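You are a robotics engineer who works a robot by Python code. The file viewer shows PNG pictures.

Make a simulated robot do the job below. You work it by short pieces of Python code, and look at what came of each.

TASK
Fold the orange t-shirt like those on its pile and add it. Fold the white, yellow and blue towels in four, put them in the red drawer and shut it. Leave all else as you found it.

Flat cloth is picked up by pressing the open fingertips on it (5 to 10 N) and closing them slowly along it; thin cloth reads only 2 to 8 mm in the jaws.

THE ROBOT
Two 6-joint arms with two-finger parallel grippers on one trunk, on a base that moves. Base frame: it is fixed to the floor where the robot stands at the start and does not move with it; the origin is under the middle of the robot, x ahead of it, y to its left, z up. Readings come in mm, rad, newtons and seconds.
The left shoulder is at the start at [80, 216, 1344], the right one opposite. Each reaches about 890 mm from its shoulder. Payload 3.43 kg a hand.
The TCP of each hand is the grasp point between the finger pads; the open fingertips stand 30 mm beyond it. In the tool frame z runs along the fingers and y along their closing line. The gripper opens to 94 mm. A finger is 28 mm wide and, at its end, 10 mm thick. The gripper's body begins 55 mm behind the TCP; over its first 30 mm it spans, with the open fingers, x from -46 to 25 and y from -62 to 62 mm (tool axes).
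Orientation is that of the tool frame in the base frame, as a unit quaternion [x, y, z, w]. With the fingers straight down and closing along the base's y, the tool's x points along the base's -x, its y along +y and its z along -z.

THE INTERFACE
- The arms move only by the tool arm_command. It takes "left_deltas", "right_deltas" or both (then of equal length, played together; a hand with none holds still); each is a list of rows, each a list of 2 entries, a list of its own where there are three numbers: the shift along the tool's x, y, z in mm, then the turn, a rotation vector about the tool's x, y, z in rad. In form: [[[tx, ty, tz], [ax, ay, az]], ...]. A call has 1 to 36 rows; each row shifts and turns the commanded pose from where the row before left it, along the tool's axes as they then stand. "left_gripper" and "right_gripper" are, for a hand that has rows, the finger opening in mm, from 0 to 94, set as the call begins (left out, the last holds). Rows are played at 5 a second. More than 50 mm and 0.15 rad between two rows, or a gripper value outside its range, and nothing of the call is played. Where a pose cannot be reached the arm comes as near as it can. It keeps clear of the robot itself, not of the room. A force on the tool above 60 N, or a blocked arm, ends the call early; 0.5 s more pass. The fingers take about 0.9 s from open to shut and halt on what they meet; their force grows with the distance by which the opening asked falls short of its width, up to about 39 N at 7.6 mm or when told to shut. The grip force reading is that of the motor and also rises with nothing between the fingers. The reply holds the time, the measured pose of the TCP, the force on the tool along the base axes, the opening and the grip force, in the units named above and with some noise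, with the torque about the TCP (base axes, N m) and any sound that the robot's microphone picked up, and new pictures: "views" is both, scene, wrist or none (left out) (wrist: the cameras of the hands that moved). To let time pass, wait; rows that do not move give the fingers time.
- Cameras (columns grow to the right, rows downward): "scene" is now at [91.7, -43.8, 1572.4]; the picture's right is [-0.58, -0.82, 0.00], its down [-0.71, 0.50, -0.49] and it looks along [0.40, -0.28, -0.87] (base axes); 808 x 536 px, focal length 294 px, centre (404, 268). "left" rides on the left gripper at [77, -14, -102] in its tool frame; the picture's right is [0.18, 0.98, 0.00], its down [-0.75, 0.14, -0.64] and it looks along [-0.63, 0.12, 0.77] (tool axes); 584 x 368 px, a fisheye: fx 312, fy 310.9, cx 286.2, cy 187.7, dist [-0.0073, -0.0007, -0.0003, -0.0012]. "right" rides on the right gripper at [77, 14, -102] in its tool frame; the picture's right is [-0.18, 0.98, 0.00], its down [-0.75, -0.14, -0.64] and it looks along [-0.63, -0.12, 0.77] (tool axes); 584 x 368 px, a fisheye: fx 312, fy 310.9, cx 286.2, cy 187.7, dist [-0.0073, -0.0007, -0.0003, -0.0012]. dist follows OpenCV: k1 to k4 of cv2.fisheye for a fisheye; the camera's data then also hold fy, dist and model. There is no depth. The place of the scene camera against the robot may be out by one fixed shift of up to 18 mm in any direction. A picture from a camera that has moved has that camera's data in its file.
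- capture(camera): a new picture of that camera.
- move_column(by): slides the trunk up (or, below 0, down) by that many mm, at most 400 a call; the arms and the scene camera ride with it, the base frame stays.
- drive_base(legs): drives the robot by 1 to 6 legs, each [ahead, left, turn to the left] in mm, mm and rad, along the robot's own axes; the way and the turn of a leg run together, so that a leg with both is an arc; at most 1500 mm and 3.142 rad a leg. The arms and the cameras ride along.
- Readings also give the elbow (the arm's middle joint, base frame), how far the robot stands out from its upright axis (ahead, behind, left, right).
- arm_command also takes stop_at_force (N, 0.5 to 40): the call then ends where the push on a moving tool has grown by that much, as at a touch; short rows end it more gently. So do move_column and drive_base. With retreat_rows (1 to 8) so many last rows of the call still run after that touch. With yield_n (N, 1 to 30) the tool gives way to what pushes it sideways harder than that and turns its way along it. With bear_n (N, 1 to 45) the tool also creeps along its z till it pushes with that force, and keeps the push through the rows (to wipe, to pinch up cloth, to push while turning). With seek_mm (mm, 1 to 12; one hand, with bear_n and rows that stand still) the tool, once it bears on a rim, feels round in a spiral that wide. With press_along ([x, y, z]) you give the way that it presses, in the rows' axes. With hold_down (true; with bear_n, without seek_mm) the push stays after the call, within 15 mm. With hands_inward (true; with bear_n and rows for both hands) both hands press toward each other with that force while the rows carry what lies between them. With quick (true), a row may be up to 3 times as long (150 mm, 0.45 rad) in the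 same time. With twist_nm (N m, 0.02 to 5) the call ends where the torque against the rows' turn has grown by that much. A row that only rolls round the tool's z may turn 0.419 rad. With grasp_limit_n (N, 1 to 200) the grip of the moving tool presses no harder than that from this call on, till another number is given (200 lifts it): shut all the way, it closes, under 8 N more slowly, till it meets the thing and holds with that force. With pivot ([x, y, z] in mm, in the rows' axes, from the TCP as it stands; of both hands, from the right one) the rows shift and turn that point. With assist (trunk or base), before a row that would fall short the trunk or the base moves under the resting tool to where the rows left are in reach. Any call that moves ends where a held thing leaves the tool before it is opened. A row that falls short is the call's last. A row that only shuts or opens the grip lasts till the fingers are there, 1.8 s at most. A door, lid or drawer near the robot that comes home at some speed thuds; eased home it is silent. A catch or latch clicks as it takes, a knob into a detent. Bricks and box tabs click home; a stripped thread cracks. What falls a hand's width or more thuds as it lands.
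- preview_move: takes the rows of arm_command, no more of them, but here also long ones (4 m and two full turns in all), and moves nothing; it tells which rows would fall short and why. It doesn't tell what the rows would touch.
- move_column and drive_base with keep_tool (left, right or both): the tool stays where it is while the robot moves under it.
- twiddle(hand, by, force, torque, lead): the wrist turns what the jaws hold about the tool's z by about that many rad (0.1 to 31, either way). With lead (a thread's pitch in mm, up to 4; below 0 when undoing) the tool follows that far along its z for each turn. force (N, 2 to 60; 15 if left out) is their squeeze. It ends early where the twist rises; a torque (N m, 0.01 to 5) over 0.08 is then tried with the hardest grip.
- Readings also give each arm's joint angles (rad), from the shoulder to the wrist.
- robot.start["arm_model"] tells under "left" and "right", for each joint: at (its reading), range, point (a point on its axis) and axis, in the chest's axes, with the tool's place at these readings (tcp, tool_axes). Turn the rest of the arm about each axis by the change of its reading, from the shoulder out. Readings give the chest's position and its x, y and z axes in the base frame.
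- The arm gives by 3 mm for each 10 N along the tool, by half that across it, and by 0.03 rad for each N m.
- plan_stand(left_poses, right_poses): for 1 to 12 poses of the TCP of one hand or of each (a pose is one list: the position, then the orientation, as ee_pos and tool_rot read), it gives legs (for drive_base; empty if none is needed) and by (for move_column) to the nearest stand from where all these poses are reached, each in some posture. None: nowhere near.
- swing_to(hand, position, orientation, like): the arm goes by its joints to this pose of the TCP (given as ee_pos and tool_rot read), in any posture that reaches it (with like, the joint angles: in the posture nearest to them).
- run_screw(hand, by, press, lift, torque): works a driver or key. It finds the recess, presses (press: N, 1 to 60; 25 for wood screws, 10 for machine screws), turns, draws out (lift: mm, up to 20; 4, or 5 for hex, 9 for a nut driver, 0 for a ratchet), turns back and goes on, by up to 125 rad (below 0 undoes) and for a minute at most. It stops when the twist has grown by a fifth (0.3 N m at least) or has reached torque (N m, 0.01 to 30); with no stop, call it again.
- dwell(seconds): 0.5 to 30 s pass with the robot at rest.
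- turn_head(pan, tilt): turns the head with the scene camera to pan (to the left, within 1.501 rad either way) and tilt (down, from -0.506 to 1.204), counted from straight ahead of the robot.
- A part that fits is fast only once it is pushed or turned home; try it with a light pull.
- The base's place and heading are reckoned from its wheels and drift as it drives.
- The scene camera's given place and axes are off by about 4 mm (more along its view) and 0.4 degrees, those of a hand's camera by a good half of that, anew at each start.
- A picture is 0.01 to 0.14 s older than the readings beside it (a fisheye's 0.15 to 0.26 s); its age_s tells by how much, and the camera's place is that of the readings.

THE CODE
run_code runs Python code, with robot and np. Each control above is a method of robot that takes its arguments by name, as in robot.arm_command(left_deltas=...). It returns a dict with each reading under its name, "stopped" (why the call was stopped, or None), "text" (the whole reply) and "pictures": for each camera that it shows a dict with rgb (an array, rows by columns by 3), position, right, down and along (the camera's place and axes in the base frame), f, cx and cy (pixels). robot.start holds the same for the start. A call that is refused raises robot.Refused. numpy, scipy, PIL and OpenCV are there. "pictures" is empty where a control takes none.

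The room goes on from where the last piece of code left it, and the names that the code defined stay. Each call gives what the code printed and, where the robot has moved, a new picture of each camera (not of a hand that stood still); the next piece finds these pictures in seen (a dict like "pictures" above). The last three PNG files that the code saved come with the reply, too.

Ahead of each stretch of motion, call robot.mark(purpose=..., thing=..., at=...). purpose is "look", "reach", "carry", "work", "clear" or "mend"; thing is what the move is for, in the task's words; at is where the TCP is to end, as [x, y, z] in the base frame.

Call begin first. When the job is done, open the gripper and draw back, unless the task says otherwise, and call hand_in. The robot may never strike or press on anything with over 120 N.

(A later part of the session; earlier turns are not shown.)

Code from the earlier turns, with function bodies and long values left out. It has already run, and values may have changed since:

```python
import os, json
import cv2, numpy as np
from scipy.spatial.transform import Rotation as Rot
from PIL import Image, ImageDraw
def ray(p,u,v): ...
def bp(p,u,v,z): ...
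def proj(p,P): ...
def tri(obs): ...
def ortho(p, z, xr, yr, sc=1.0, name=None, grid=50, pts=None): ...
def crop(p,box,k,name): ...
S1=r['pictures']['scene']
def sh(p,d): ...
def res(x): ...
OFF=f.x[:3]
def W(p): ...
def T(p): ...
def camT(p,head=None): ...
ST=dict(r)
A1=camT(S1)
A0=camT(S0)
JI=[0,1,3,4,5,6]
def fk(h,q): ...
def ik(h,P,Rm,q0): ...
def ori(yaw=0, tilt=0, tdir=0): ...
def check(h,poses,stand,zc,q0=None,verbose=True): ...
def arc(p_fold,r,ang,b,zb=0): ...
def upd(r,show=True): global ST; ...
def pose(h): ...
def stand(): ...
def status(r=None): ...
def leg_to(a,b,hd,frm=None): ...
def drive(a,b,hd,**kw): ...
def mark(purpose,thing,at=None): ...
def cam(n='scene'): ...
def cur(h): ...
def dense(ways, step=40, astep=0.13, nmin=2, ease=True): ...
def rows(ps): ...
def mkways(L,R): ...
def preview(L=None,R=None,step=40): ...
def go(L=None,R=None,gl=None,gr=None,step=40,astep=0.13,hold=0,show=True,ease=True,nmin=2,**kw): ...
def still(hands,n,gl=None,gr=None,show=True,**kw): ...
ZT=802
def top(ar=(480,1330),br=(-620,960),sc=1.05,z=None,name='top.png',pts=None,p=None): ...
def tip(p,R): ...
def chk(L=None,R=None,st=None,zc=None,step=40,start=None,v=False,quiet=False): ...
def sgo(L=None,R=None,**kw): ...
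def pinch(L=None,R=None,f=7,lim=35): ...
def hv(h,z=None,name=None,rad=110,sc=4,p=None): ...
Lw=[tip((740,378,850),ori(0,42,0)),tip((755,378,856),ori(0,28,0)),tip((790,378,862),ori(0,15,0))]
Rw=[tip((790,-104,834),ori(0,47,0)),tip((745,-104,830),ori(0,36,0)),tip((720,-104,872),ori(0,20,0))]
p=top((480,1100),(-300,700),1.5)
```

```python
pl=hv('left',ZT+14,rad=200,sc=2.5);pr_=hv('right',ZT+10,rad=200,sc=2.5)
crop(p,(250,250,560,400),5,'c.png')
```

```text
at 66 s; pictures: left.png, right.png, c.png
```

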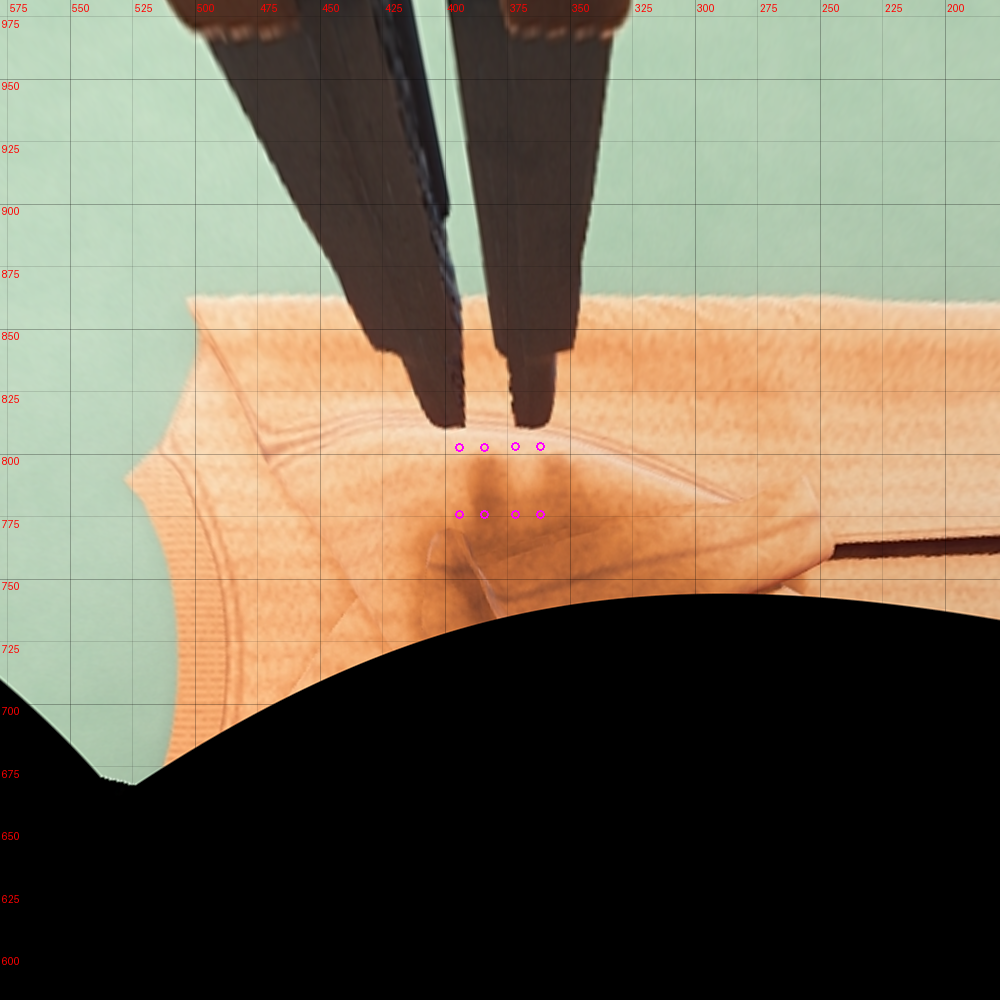

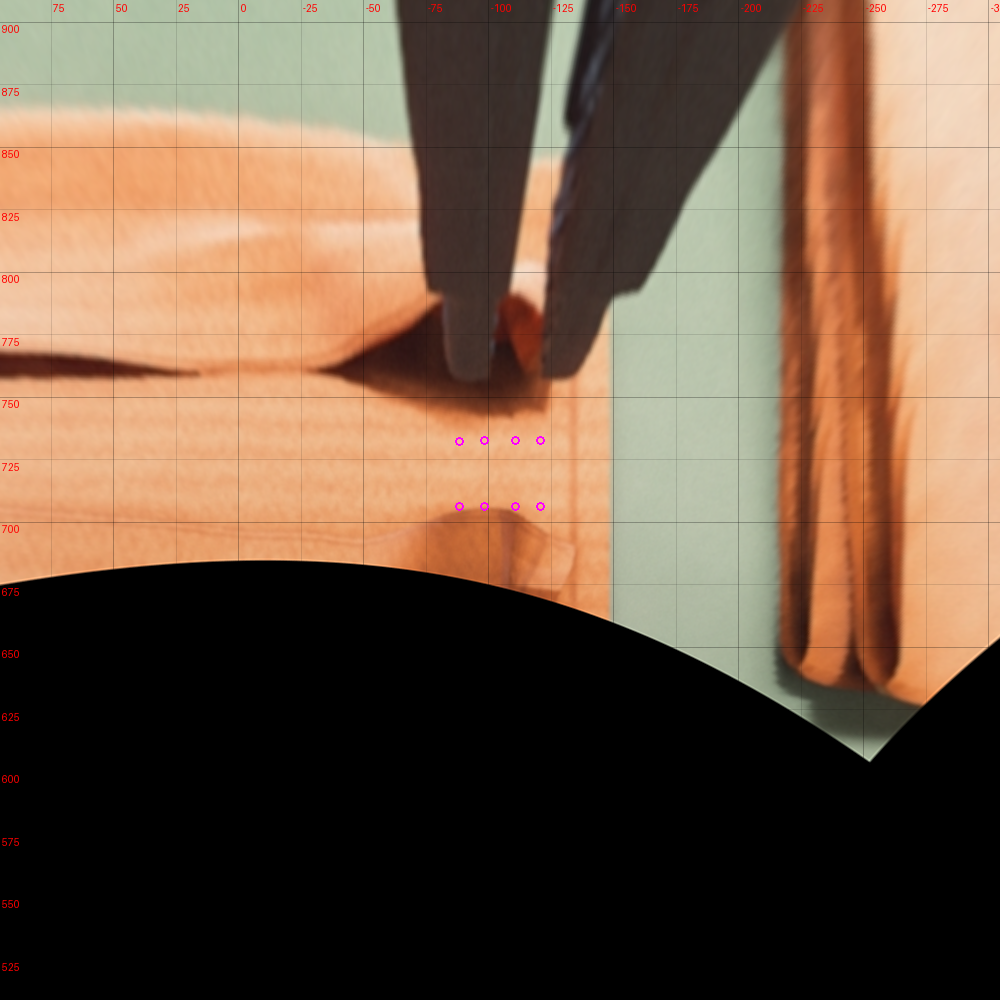

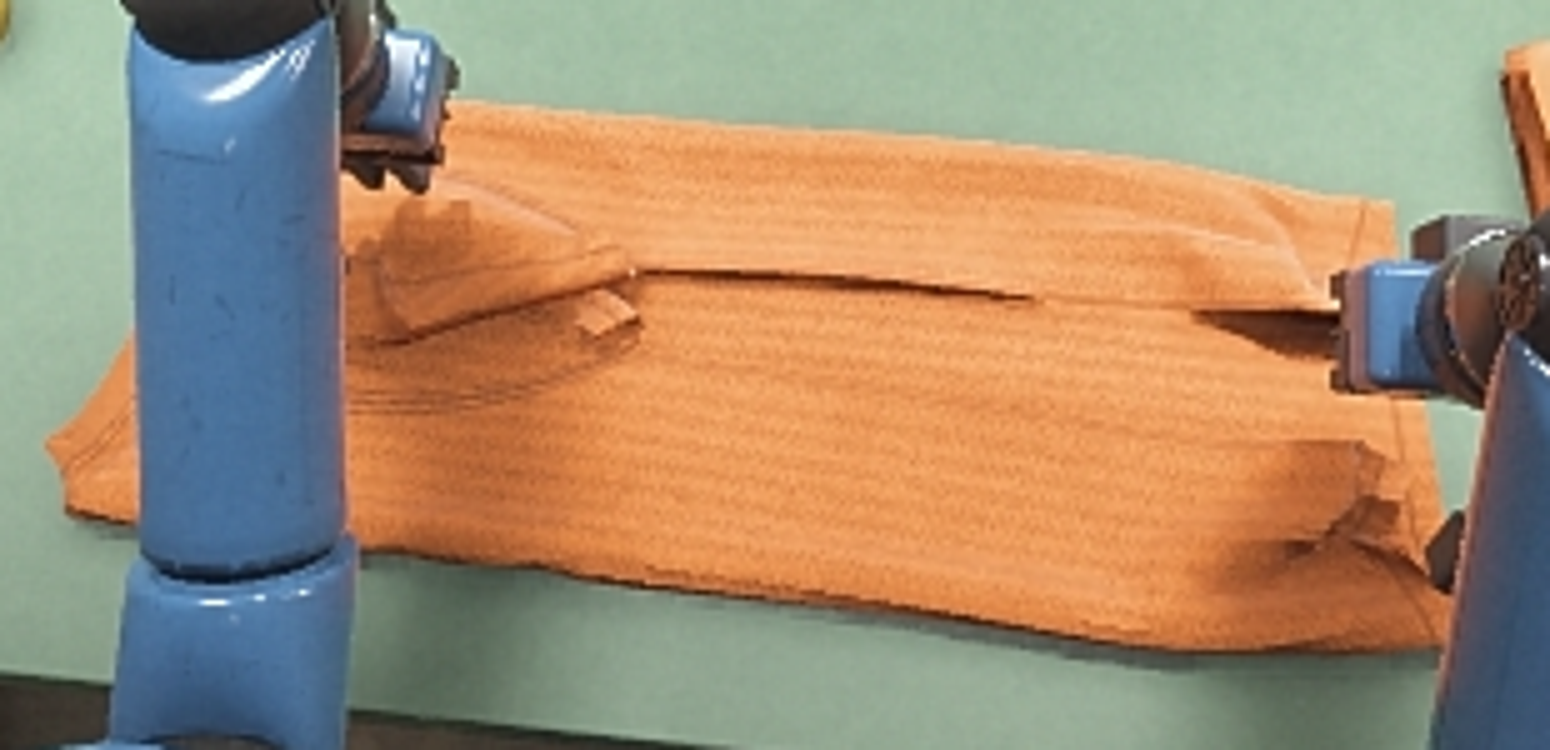

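```python
def segd(p1,q1,p2,q2):
    t=np.linspace(0,1,12)[:,None]; A=p1+(q1-p1)*t; B=p2+(q2-p2)*t
    return np.linalg.norm(A[:,None]-B[None],axis=2).min()
def links(h,q,st,zc):
    Rs=Rot.from_euler('z',st[2],degrees=True); c=np.array([st[0],st[1],zc]); P,R,pts=fk(h,q); w=lambda v:Rs.apply(v)+c
    sh_,el,wr=w(pts[1]),w(pts[3]),w(pts[5]); x,y,z=R[:,0],R[:,1],R[:,2]; sg=-1 if h=='left' else 1
    return [(sh_,el,58),(el,wr,48),(wr,w(P-85*z),48),(w(P-75*z-40*y-10*x),w(P-75*z+40*y-10*x),36),(w(P-102*z+77*x+sg*14*y),w(P-130*z+40*x),25),(w(P-55*z),w(P+20*z),20)]
def pair(Lp,Rp,st,zc,q0=(None,None),v=False):
    ol=check('left',Lp,st,zc,q0[0],False); orr=check('right',Rp,st,zc,q0[1],False); out=[]
    for a,b in zip(ol,orr):
        A=links('left',a[1],st,zc);B=links('right',b[1],st,zc)
        c=min(segd(x[0],x[1],y[0],y[1])-x[2]-y[2] for x in A for y in B)
        out.append((a[0],b[0],c,a[2][2],b[2][2]))
        if v: print(' err %.0f %.0f clear %.0f'%out[-1][:3],np.array2string(a[1][JI],precision=2),np.array2string(b[1][JI],precision=2),'elb',a[2].round(),b[2].round())
    return np.array(out)
def xf(b,z,tilt,al=828,ar=628): return tip((al,b,z),ori(0,tilt,-90)),tip((ar,b,z),ori(0,tilt,-90))
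for st,zc in [((270,120,-25),1340),((270,150,-35),1340),((240,120,-35),1380)]:
    print(st,zc)
    ps=[xf(-115,803,0),xf(-90,870,0),xf(0,930,5),xf(80,950,15)]
    pair([p[0] for p in ps],[p[1] for p in ps],st,zc,v=True)
    st2=(st[0],st[1]+400,st[2]); ps=[xf(400,900,25),xf(440,860,35),xf(470,835,42)]
    pair([p[0] for p in ps],[p[1] for p in ps],st2,zc,v=True)
```

```text
(270, 120, -25) 1340
 err 0 0 clear 46 [-0.35  0.62  0.97 -0.   -1.6   0.79] [-0.42  0.07  1.8   0.   -1.87 -0.02] elb [ 604.  111. 1067.] [ 313. -110.  981.]
 err 0 12 clear 47 [-0.32  0.57  1.28 -0.   -1.84  0.76] [-0.49  0.09  1.96  0.   -2.01  0.05] elb [ 598.  127. 1055.] [ 322. -106.  983.]
 err 16 47 clear 24 [-0.15  0.4   1.72  0.08 -2.01  0.63] [-0.77  0.13  2.05 -0.11 -2.01  0.27] elb [ 580.  185. 1021.] [329. -82. 985.]
 err 25 66 clear -4 [ 0.1   0.26  1.96  0.3  -2.01  0.5 ] [-1.03  0.25  1.9  -0.31 -2.01  0.41] elb [554. 239. 999.] [355. -39. 998.]
 err 0 42 clear 19 [ 0.    0.28  1.76  0.41 -1.83  0.58] [-0.95  0.18  1.83 -0.48 -2.01  0.27] elb [ 556.  625. 1002.] [339. 340. 990.]
 err 0 30 clear -28 [ 0.17  0.16  1.72  0.59 -1.68  0.4 ] [-1.08  0.29  1.5  -0.58 -2.01  0.42] elb [526. 657. 989.] [ 363.  375. 1004.]
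 err 0 19 clear -66 [ 0.3   0.12  1.65  0.73 -1.62  0.23] [-1.17  0.43  1.18 -0.62 -2.01  0.56] elb [512. 671. 985.] [ 388.  413. 1026.]
(270, 150, -35) 1340
 err 0 0 clear 51 [-0.21  0.55  1.09 -0.   -1.65  0.82] [-0.51  0.18  1.65  0.   -1.84 -0.1 ] elb [ 610.  119. 1051.] [314. -83. 991.]
 err 0 6 clear 48 [-0.18  0.51  1.37 -0.   -1.88  0.79] [-0.57  0.21  1.82  0.   -2.01 -0.04] elb [ 607.  132. 1042.] [324. -77. 994.]
 err 21 41 clear 22 [-0.    0.33  1.81  0.08 -2.01  0.66] [-0.83  0.22  1.94 -0.11 -2.01  0.16] elb [ 584.  193. 1009.] [324. -47. 995.]
 err 28 57 clear -6 [ 0.25  0.19  2.05  0.3  -2.01  0.53] [-1.09  0.31  1.82 -0.32 -2.01  0.3 ] elb [556. 245. 991.] [ 342.   -4. 1007.]
 err 0 29 clear 17 [ 0.15  0.22  1.85  0.4  -1.84  0.61] [-1.01  0.26  1.74 -0.49 -2.01  0.16] elb [562. 630. 994.] [ 331.  377. 1000.]
 err 0 13 clear -26 [ 0.33  0.1   1.81  0.59 -1.69  0.42] [-1.15  0.36  1.43 -0.6  -2.01  0.32] elb [528. 661. 983.] [ 350.  410. 1013.]
 err 0 1 clear -61 [ 0.47  0.05  1.73  0.72 -1.63  0.25] [-1.23  0.46  1.16 -0.64 -2.01  0.46] elb [513. 673. 980.] [ 369.  441. 1032.]
(240, 120, -35) 1380
 err 0 0 clear 42 [-0.13  0.57  0.94 -0.   -1.51  0.74] [-0.58  0.25  1.43  0.   -1.68 -0.03] elb [ 596.   98. 1095.] [ 308. -106. 1039.]
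 err 0 0 clear 34 [-0.1   0.5   1.27 -0.   -1.77  0.71] [-0.64  0.27  1.62  0.   -1.89  0.03] elb [ 586.  117. 1080.] [ 315.  -99. 1041.]
 err 0 11 clear 11 [ 0.09  0.36  1.69  0.08 -2.    0.56] [-0.88  0.34  1.69 -0.1  -2.01  0.23] elb [ 568.  170. 1053.] [ 332.  -61. 1051.]
 err 8 24 clear -23 [ 0.34  0.23  1.89  0.29 -2.01  0.41] [-1.11  0.46  1.52 -0.28 -2.01  0.38] elb [ 544.  219. 1036.] [ 352.   -9. 1072.]
 err 0 0 clear -12 [ 0.25  0.22  1.71  0.41 -1.75  0.48] [-1.04  0.4   1.45 -0.44 -2.    0.27] elb [ 538.  609. 1035.] [ 341.  369. 1060.]
 err 0 0 clear -55 [ 0.42  0.14  1.63  0.6  -1.63  0.27] [-1.17  0.5   1.1  -0.54 -1.9   0.45] elb [ 515.  635. 1027.] [ 358.  407. 1080.]
 err 0 0 clear -80 [ 0.55  0.12  1.52  0.73 -1.58  0.09] [-1.25  0.67  0.66 -0.58 -1.79  0.64] elb [ 509.  646. 1025.] [ 387.  449. 1120.]
at 66 s; pictures: none, as the robot has not moved
```

```python
import itertools,time
t0=time.time()
res_=[]
for a0,hd,zc in itertools.product((240,280),(-20,-35,-50),(1380,1430)):
    st=(a0,0,hd); rowv=[]
    # hand b relative to robot b
    for lab,z,ti in(('grasp',803,0),('carry',915,10),('end',835,42)):
        good=[]
        for db in range(-520,-80,60):
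            ps=[xf(db,z,ti)]; o=pair([p[0] for p in ps],[p[1] for p in ps],st,zc)[0]
            if o[0]<1 and o[1]<1 and o[2]>15: good.append((db,int(o[2])))
        rowv.append((lab,good))
    print(st,zc,rowv)
print(time.time()-t0)
```

```text
(240, 0, -20) 1380 [('grasp', [(-220, 50), (-160, 30)]), ('carry', []), ('end', [(-340, 45), (-280, 24)])]
(240, 0, -20) 1430 [('grasp', [(-160, 45), (-100, 22)]), ('carry', [(-280, 44), (-220, 30), (-160, 15)]), ('end', [(-280, 43), (-220, 19)])]
(240, 0, -35) 1380 [('grasp', [(-280, 50), (-220, 38), (-160, 23)]), ('carry', [(-400, 50), (-340, 50), (-280, 41)]), ('end', [(-400, 48), (-340, 31)])]
(240, 0, -35) 1430 [('grasp', [(-220, 46), (-160, 28)]), ('carry', [(-340, 50), (-280, 40), (-220, 28)]), ('end', [(-340, 42), (-280, 23)])]
(240, 0, -50) 1380 [('grasp', [(-340, 50), (-280, 43), (-220, 29)]), ('carry', [(-460, 50), (-400, 50), (-340, 48), (-280, 37), (-220, 24)]), ('end', [(-520, 50), (-460, 50), (-400, 36), (-340, 20)])]
(240, 0, -50) 1430 [('grasp', [(-340, 50), (-280, 49), (-220, 33), (-160, 15)]), ('carry', [(-460, 50), (-400, 50), (-340, 46), (-280, 35), (-220, 21)]), ('end', [(-460, 50), (-400, 44), (-340, 27)])]
(280, 0, -20) 1380 [('grasp', [(-220, 49), (-160, 34), (-100, 18)]), ('carry', []), ('end', [(-340, 43), (-280, 27)])]
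(280, 0, -20) 1430 [('grasp', [(-220, 50), (-160, 41), (-100, 24)]), ('carry', [(-340, 50), (-280, 48), (-220, 36), (-160, 24)]), ('end', [(-340, 50), (-280, 37), (-220, 18)])]
(280, 0, -35) 1380 [('grasp', [(-340, 50), (-280, 50), (-220, 44), (-160, 30)]), ('carry', [(-400, 50), (-340, 50)]), ('end', [(-460, 50), (-400, 50), (-340, 37), (-280, 20)])]
(280, 0, -35) 1430 [('grasp', [(-280, 50), (-220, 48), (-160, 33), (-100, 15)]), ('carry', [(-400, 50), (-340, 50), (-280, 48), (-220, 36), (-160, 22)]), ('end', [(-400, 50), (-340, 43), (-280, 27)])]
(280, 0, -50) 1380 [('grasp', [(-400, 50), (-340, 50), (-280, 50), (-220, 37), (-160, 21)]), ('carry', [(-460, 50), (-400, 50), (-340, 50), (-280, 46), (-220, 33)]), ('end', [(-520, 50), (-460, 50), (-400, 43), (-340, 28)])]
(280, 0, -50) 1430 [('grasp', [(-340, 50), (-280, 50), (-220, 39), (-160, 22)]), ('carry', [(-460, 50), (-400, 50), (-340, 50), (-280, 44), (-220, 30)]), ('end', [(-460, 50), (-400, 48), (-340, 32)])]
5.7043561935424805
at 66 s; pictures: none, as the robot has not moved
```

```python
print(sorted(os.listdir('pics'))[:80]); print(ST['stands out'])
im=Image.open('pics/'+sorted(os.listdir('pics'))[0]); print(im.info)
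crop(p,(250,380,560,480),5,'c.png')
```

```text
['000_left.json', '000_left.png', '000_right.json', '000_right.png', '000_scene.json', '000_scene.png', '001_left.json', '001_left.png', '001_right.json', '001_right.png', '001_scene.json', '001_scene.png', '002_scene.json', '002_scene.png', '003_left.json', '003_left.png', '003_right.json', '003_right.png', '003_scene.json', '003_scene.png', '005_scene.json', '005_scene.png', '006_left.json', '006_left.png', '006_right.json', '006_right.png', '006_scene.json', '006_scene.png', '009_left.json', '009_left.png', '009_right.json', '009_right.png', '009_scene.json', '009_scene.png', '013_left.json', '013_left.png', '013_right.json', '013_right.png', '013_scene.json', '013_scene.png', '016_scene.json', '016_scene.png', '017_left.json', '017_left.png', '017_right.json', '017_right.png', '017_scene.json', '017_scene.png', '019_left.json', '019_left.png', '019_right.json', '019_right.png', '019_scene.json', '019_scene.png', '022_scene.json', '022_scene.png', '023_left.json', '023_left.png', '023_right.json', '023_right.png', '023_scene.json', '023_scene.png', '025_scene.json', '025_scene.png', '026_left.json', '026_left.png', '026_right.json', '026_right.png', '026_scene.json', '026_scene.png', '030_scene.json', '030_scene.png', '031_left.json', '031_left.png', '031_right.json', '031_right.png', '031_scene.json', '031_scene.png', '034_scene.json', '034_scene.png']
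[510.0, 410.0, 380.0, 370.0]
Traceback (most recent call last):
  File "code32", line 3, in <module>
    im=Image.open('pics/'+sorted(os.listdir('pics'))[0]); print(im.info)
PIL.UnidentifiedImageError: cannot identify image file 'pics/000_left.json'
at 66 s; pictures: none, as the robot has not moved
```

```python
print(open('pics/013_left.json').read())
def bright(a,g=0.55): return (255*(a/255.)**g).astype(np.uint8)
a1=bright(np.array(Image.open('pics/013_left.png').convert('RGB')))
Image.fromarray(a1).resize((1168,736),Image.BICUBIC).save('a.png')
Image.fromarray(bright(p['rgb'])).crop((250,380,560,480)).resize((1550,500),Image.BICUBIC).save('c.png')
Image.fromarray(bright(S1['rgb'])).crop((250,380,560,480)).resize((1550,500),Image.BICUBIC).save('b.png')
```

```text
{"position": [552.3, 249.7, 934.5], "right": [0.053, 0.9986, -0.004], "down": [0.7633, -0.038, 0.645], "along": [0.6439, -0.0373, -0.7642], "f": 312.0, "cx": 286.2, "cy": 187.7, "fy": 310.9, "dist": [-0.0073, -0.0007, -0.0003, -0.0012], "model": "fisheye", "age_s": 0.198}
at 66 s; pictures: a.png, c.png, b.png
```

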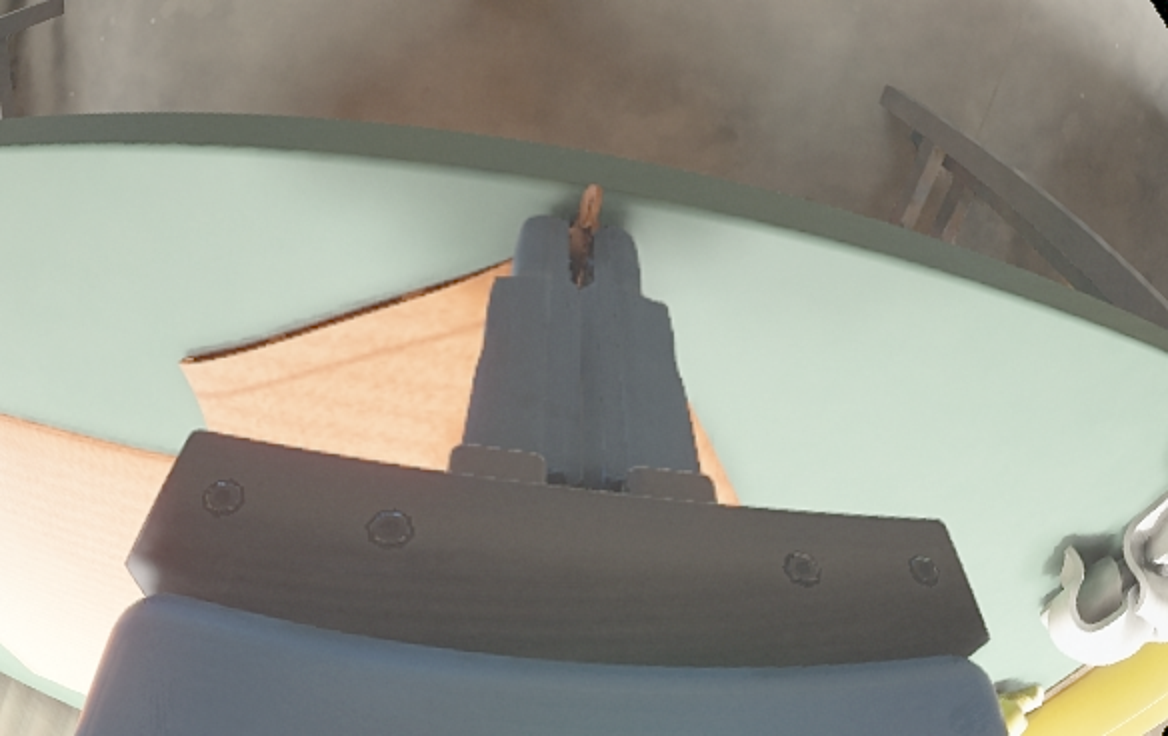

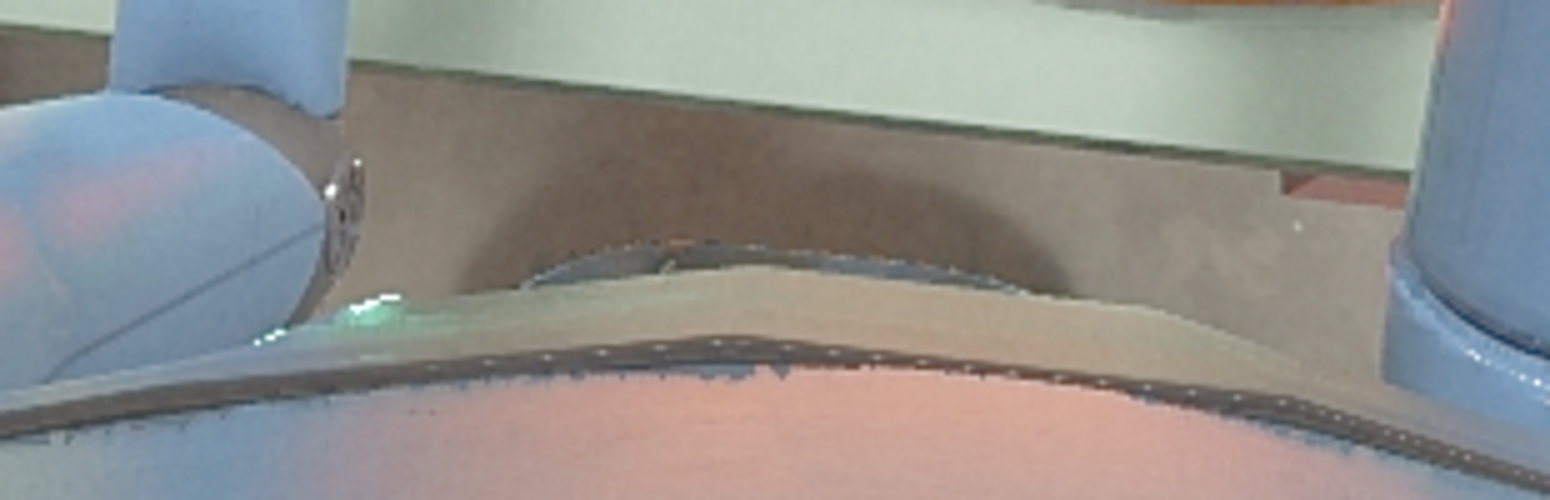

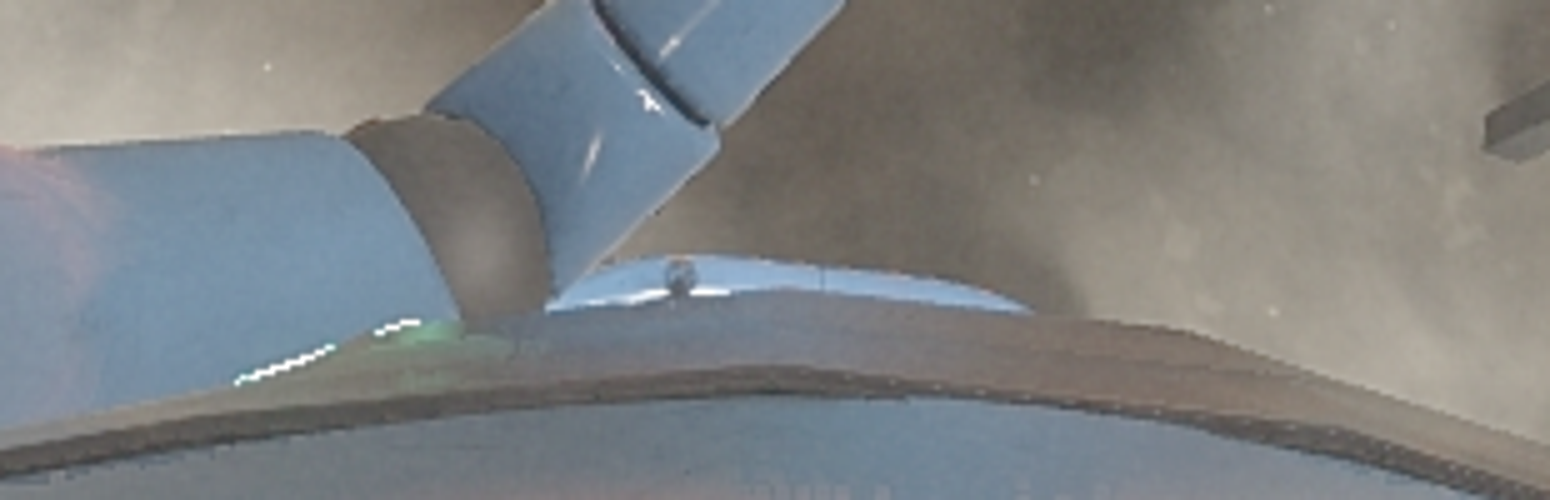

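```python
S1c=sh(S1,OFF)
for z in(200,400):
    print(z,[bp(S1c,u,v,z)[:2].round() for u,v in[(360,442),(372,433),(390,431),(415,433),(440,436),(457,442)]])
def load(n):
    d=json.load(open('pics/'+n+'.json')); d['rgb']=np.array(Image.open('pics/'+n+'.png').convert('RGB')); return d
q=camT(load('013_left')); print('foot',tri([(q,443,45),(A1,295,320),(A0,193,405)]))
for n in('017_left','019_left','026_right'):
    q=load(n); print(n,T(q['position']))
q=load('019_left'); Image.fromarray(bright(q['rgb'])).resize((1168,736),Image.BICUBIC).save('a.png')
q=load('017_left'); Image.fromarray(bright(q['rgb'])).resize((1168,736),Image.BICUBIC).save('b.png')
```

```text
200 [array([192., 207.]), array([229., 165.]), array([243.,  92.]), array([246., -10.]), array([ 245., -113.]), array([ 231., -181.])]
400 [array([178., 180.]), array([209., 143.]), array([221.,  82.]), array([224.,  -6.]), array([223., -93.]), array([ 211., -152.])]
foot (array([574.4, 877.1,  17.3]), [5.334771643580842, 7.4511691725268925, 8.250448190874693])
017_left [282.3 359.1 976.8]
019_left [282.3 359.1 976.8]
026_right [605.  -88.3 973.4]
at 66 s; pictures: a.png, b.png
```

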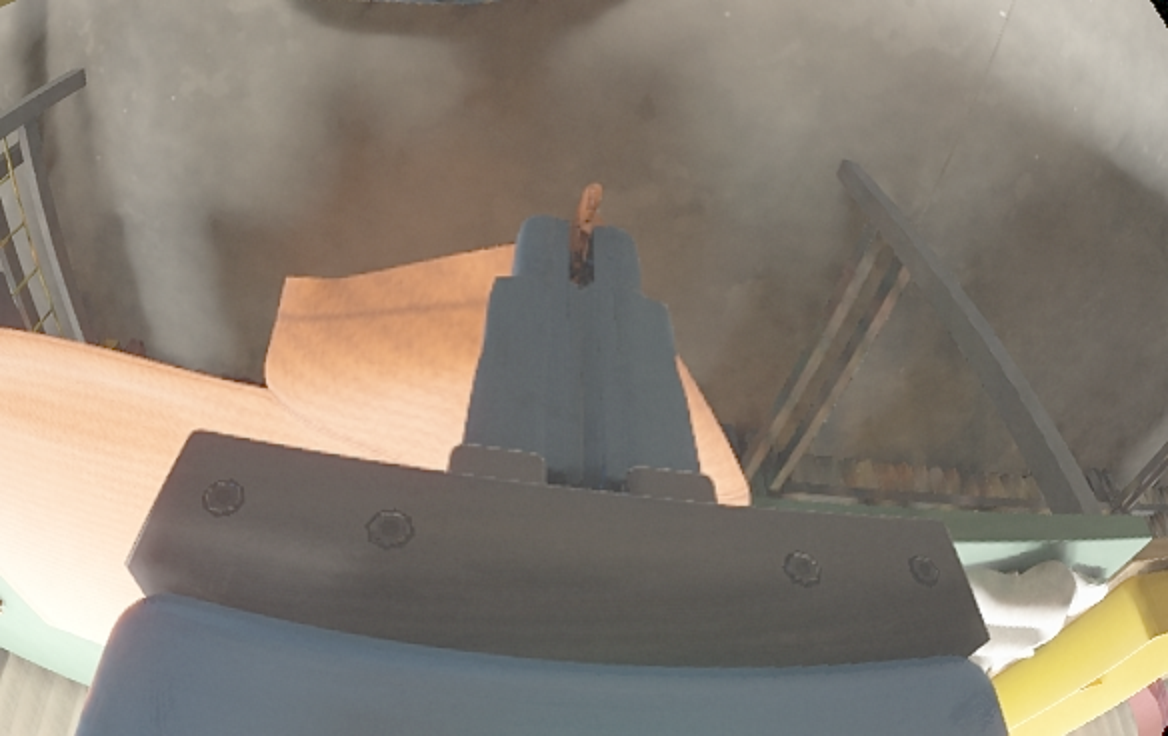

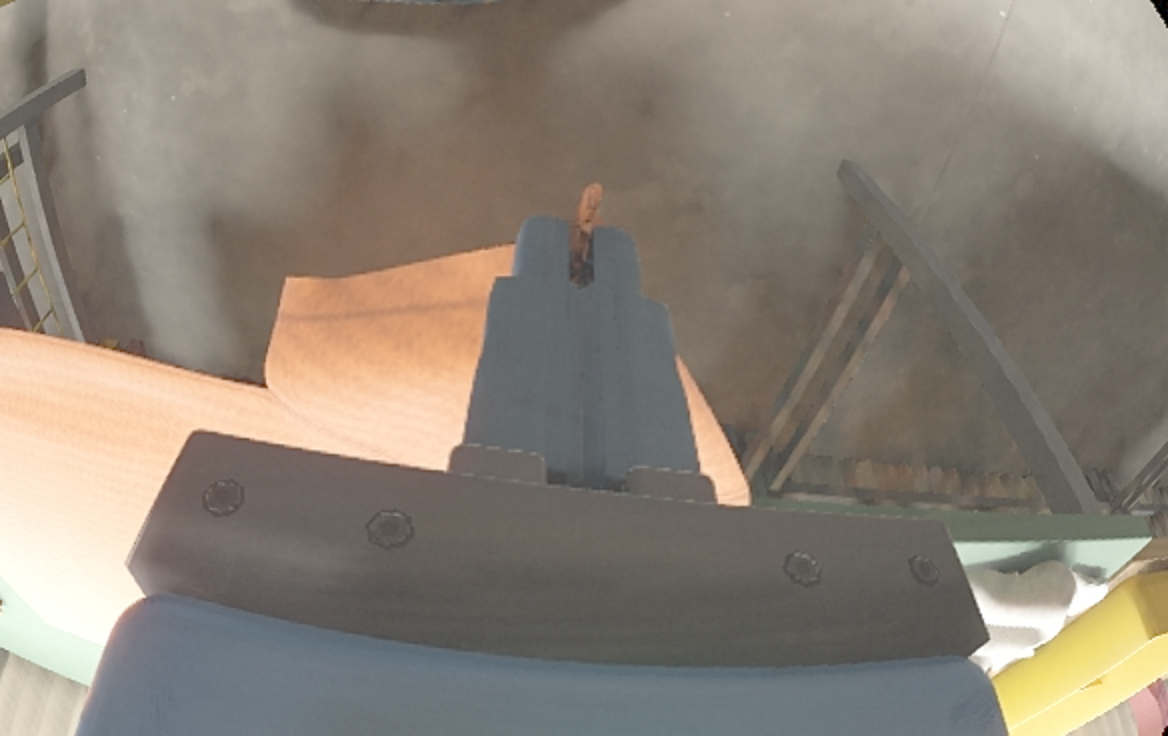

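```python
zc=1425
for st,st2 in [((265,125,-30),(225,745,-30)),((265,115,-25),(220,740,-25))]:
    print(st,'foot dist',np.hypot(555-st2[0],860-st2[1]))
    ps=[xf(-112,803,0,826,630),xf(-105,850,0,826,630),xf(-75,900,5,826,630),xf(-95,925,10,826,630)]
    pair([p[0] for p in ps],[p[1] for p in ps],st,zc,v=True)
    ps=[xf(450,915,10,826,630),xf(460,870,22,826,630),xf(470,835,35,826,630)]
    pair([p[0] for p in ps],[p[1] for p in ps],st2,zc,v=True)
```

```text
(265, 125, -30) foot dist 349.4638751001311
 err 0 0 clear 47 [-0.26  0.64  0.67 -0.   -1.31  0.79] [-0.5   0.14  1.45  0.   -1.58 -0.03] elb [ 616.   98. 1157.] [ 312. -104. 1071.]
 err 0 0 clear 43 [-0.25  0.56  0.97 -0.   -1.52  0.78] [-0.52  0.13  1.6   0.   -1.73 -0.01] elb [ 601.  116. 1137.] [ 311. -102. 1071.]
 err 0 0 clear 31 [-0.18  0.43  1.33  0.07 -1.7   0.72] [-0.64  0.16  1.72 -0.09 -1.89  0.09] elb [ 583.  152. 1111.] [ 318.  -91. 1073.]
 err 0 0 clear 32 [-0.18  0.44  1.39  0.13 -1.71  0.73] [-0.64  0.17  1.78 -0.19 -1.96  0.05] elb [ 585.  151. 1113.] [ 323.  -90. 1074.]
 err 0 0 clear 39 [-0.23  0.71  0.88  0.13 -1.48  0.75] [-0.46  0.27  1.61 -0.18 -1.86 -0.12] elb [ 595.  710. 1176.] [ 317.  510. 1085.]
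 err 0 0 clear 30 [-0.16  0.59  0.93  0.31 -1.28  0.63] [-0.59  0.25  1.45 -0.39 -1.72  0.01] elb [ 581.  746. 1144.] [ 311.  527. 1083.]
 err 0 0 clear 25 [-0.07  0.51  0.87  0.57 -1.07  0.39] [-0.72  0.29  1.21 -0.6  -1.62  0.2 ] elb [ 574.  775. 1126.] [ 322.  545. 1088.]
(265, 115, -25) foot dist 355.8440669731617
 err 0 0 clear 47 [-0.34  0.73  0.49 -0.   -1.23  0.77] [-0.44  0.08  1.52  0.   -1.6   0.01] elb [ 621.   88. 1180.] [ 312. -114. 1067.]
 err 0 0 clear 43 [-0.33  0.61  0.87 -0.   -1.48  0.77] [-0.46  0.08  1.67  0.   -1.74  0.02] elb [ 600.  112. 1149.] [ 311. -113. 1067.]
 err 0 0 clear 30 [-0.26  0.47  1.26  0.07 -1.68  0.7 ] [-0.59  0.11  1.79 -0.09 -1.9   0.12] elb [ 581.  150. 1119.] [ 321. -103. 1069.]
 err 0 0 clear 31 [-0.26  0.48  1.32  0.13 -1.69  0.72] [-0.59  0.12  1.84 -0.19 -1.98  0.08] elb [ 582.  149. 1120.] [ 326. -102. 1070.]
 err 0 0 clear 40 [-0.31  0.82  0.69  0.13 -1.39  0.73] [-0.39  0.22  1.67 -0.18 -1.88 -0.1 ] elb [ 596.  705. 1204.] [ 318.  505. 1080.]
 err 0 0 clear 32 [-0.24  0.68  0.76  0.32 -1.21  0.6 ] [-0.52  0.21  1.51 -0.39 -1.74  0.02] elb [ 584.  742. 1167.] [ 312.  520. 1078.]
 err 0 0 clear 29 [-0.15  0.61  0.69  0.6  -1.01  0.34] [-0.65  0.25  1.27 -0.6  -1.65  0.21] elb [ 580.  770. 1148.] [ 322.  537. 1083.]
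at 66 s; pictures: none, as the robot has not moved
```

```python
st=(240,170,-30);zc=1330
ps=[xf(-112,803,0,827,626),xf(-112,850,0,827,626)]
o=pair([p_[0] for p_ in ps],[p_[1] for p_ in ps],st,zc,v=True)
mark('reach','orange t-shirt',(827,-112,835))
upd(robot.move_column(by=zc-ST['chest position'][2]),False)
r=drive(*st)
Lw=[tip((820,-60,870),ori(-8,3,0)),tip((827,-112,832),ori())]
Rw=[tip((600,-135,865),ori(-8,5,0)),tip((626,-112,832),ori())]
r=sgo(Lw,Rw,gl=46,gr=46,step=42)
hv('left',ZT+7);hv('right',ZT+7)
```

```text
err 0 0 clear 52 [-0.28  0.77  0.73 -0.   -1.5   0.81] [-0.39  0.21  1.64  0.   -1.86 -0.13] elb [ 610.  115. 1096.] [314. -71. 984.]
 err 0 0 clear 49 [-0.28  0.75  0.92 -0.   -1.67  0.81] [-0.39  0.24  1.75  0.   -2.   -0.13] elb [ 606.  119. 1090.] [324. -73. 988.]
  l [785.4 147.4 943.5] z-ax [ 0.22 -0.13 -0.97] F [ 2.   0.2 -0.2] open 12.4 gf 0.1
  r [ 482.2 -234.6  953.8] z-ax [ 0.3  -0.17 -0.94] F [-1.5 -1.9 -0.8] open 12.4 gf 0.0
  t 69.6 stand [241.1 170.9 -29.9] chest z 1329.5 stopped: None {}
8 rows: every row is in reach
  l [ 826.4 -112.1  862.3] z-ax [ 0.  0. -1.] F [ 1.1 -0.  -0.2] open 46.4 gf 0.0
  r [ 625.8 -111.4  862.4] z-ax [-0.  0. -1.] F [-1.8  1.4  0.2] open 46.2 gf 0.0
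  t 71.7 stand [241.  170.9 -29.9] chest z 1329.5 stopped: None {}
  rows 8 err {'l': array([-0.6, -0.1,  0.3]), 'r': array([-0.2,  0.6,  0.4])}
   ["left joints allow a turn about the tool's z of: [3.665, -2.094]", "right joints allow a turn about the tool's z of: [3.142, -2.793]"]
at 72 s; pictures: scene, right, left, left.png, right.png
```

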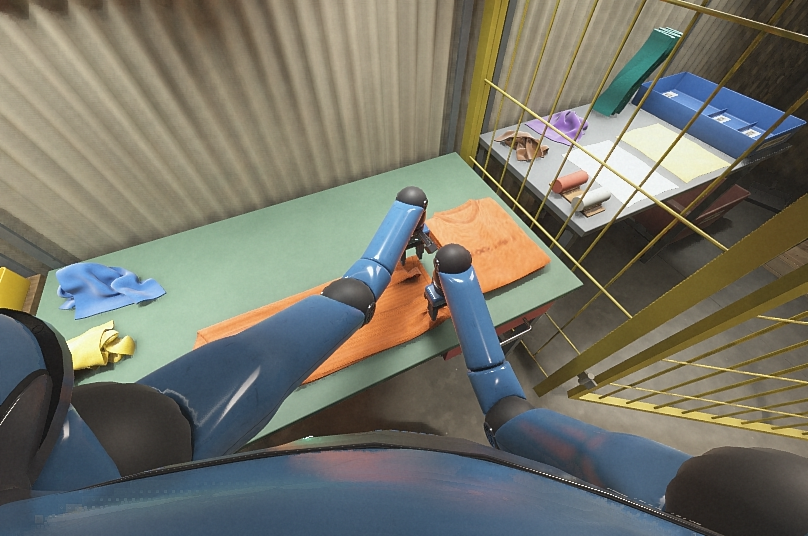

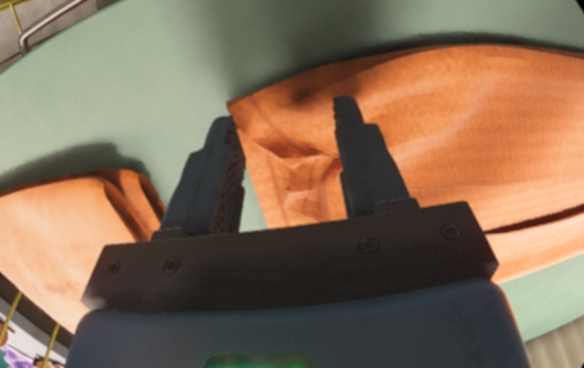

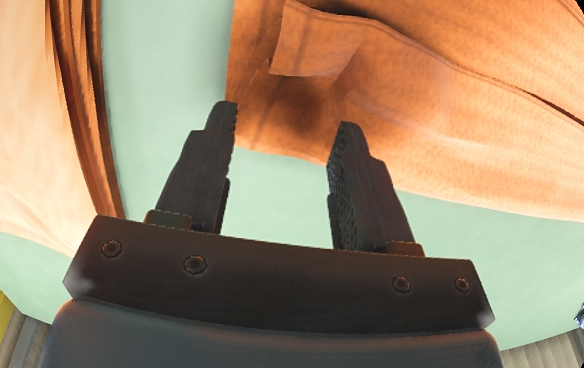

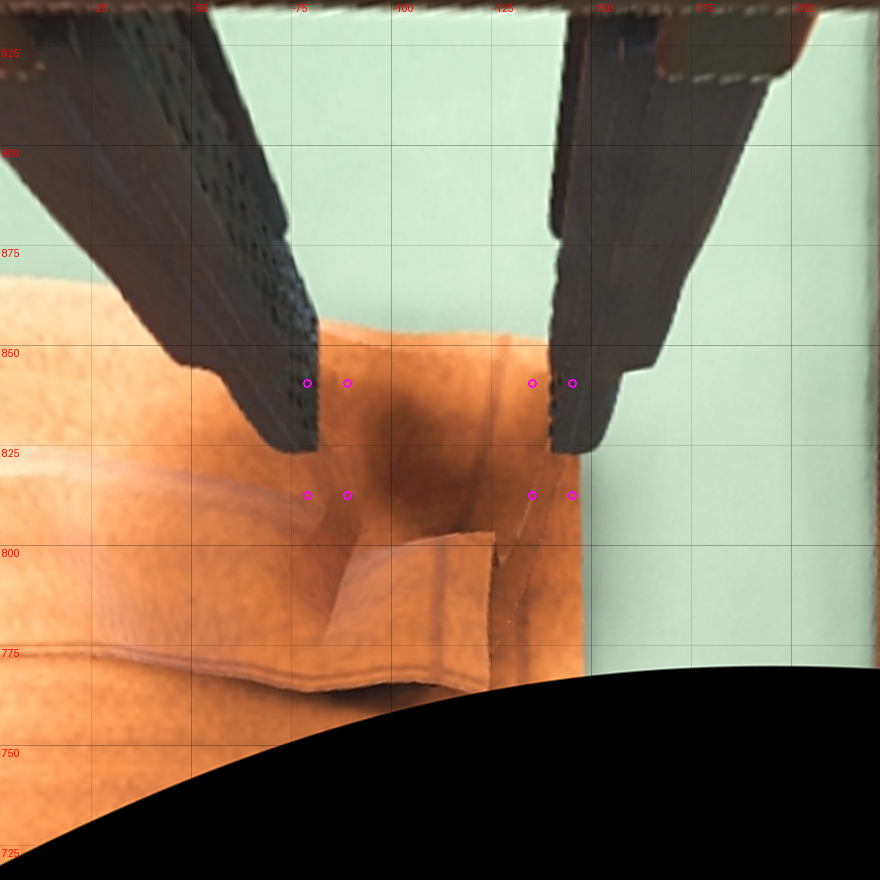

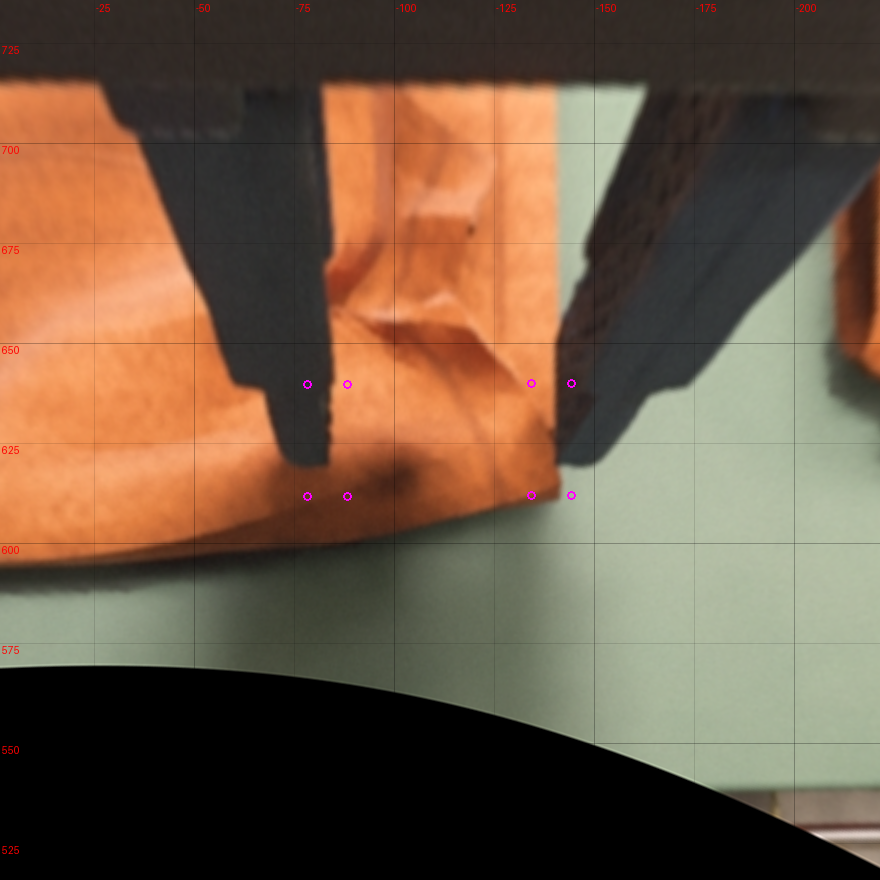

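```python
p=cam()
print('gate rail',bp(p,590,397,100),bp(p,700,418,100),bp(p,806,440,100),'post',bp(p,540,392,0))
r=pinch([tip((830,-109,810),ori())],[tip((628,-104,810),ori())],f=8)
```

```text
gate rail [ 258.8 -768.6  100. ] [   -8.3 -1151.3   100. ] [ -251.3 -1486.5   100. ] post [ 373.5 -620.5    0. ]
  l [ 830.  -108.4  835. ] z-ax [-0. -0. -1.] F [0.5 0.9 8.7] open 5.8 gf 37.0
  r [ 627.1 -103.6  834.4] z-ax [ 0.01 -0.01 -1.  ] F [-1.3  1.3  6.8] open 3.8 gf 33.4
  t 75.8 stand [241.  170.9 -29.9] chest z 1329.6 stopped: None {}
   ["left joints allow a turn about the tool's z of: [3.665, -2.094]", "right joints allow a turn about the tool's z of: [2.967, -2.793]"]
  pressed at {'left': 835.1, 'right': 835.5}
at 76 s; pictures: scene, right, left
```

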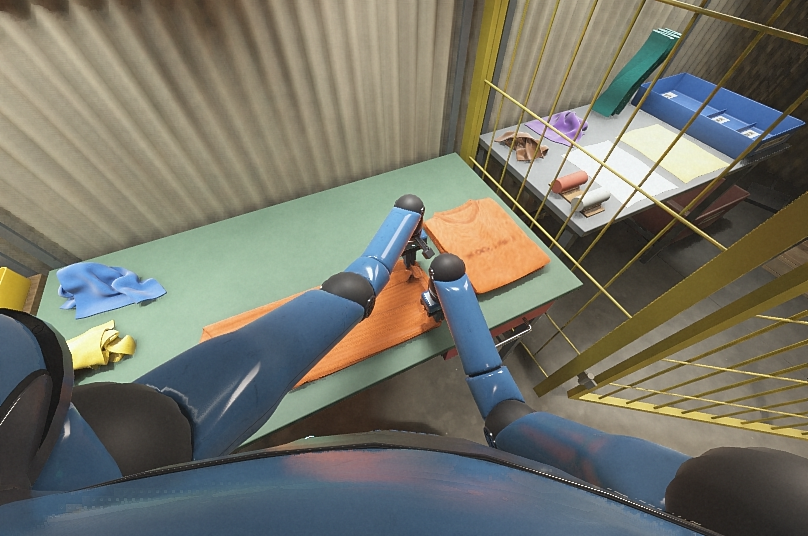

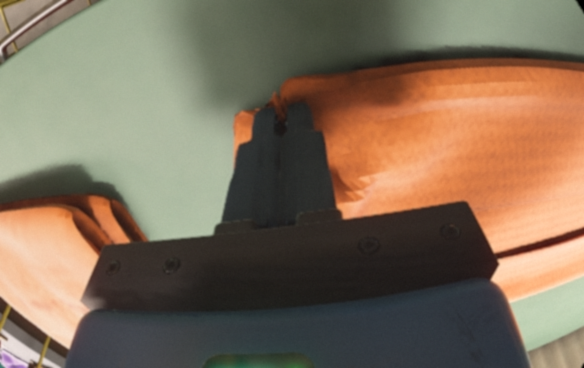

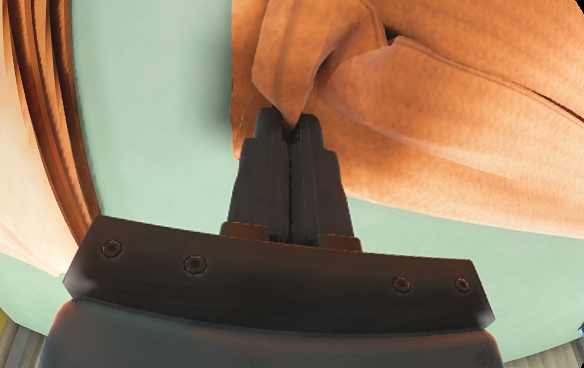

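```python
mark('work','orange t-shirt',(830,450,860))
r=sgo([tip((831,-95,828),ori(0,3,-90))],[tip((626,-92,828),ori(0,3,-90))],step=15,show=False)
r=upd(robot.move_column(by=100))
r=upd(robot.turn_head(pan=0.45,tilt=1.05))
p=top((480,1100),(-300,700),1.5)
```

```text
3 rows: every row is in reach
  l [831.1 -93.3 951.1] z-ax [-0.   -0.05 -1.  ] F [ 2.2 -1.  -0.2] open 5.4 gf 36.2
  r [627.1 -91.4 952.5] z-ax [-0.   -0.05 -1.  ] F [ 0.8 -0.5  0. ] open 3.6 gf 32.8
  t 78.7 stand [240.9 170.9 -29.9] chest z 1429.7 stopped: None {}
  l [831.  -93.4 951.5] z-ax [-0.   -0.05 -1.  ] F [ 2.2 -1.  -0.3] open 5.4 gf 36.4
  r [627.1 -91.2 952.9] z-ax [-0.   -0.05 -1.  ] F [ 1.  -0.6  0. ] open 3.6 gf 32.4
  t 80.0 stand [241.  170.9 -29.9] chest z 1429.7 stopped: None {}
at 80 s; pictures: scene, right, left, top.png
```

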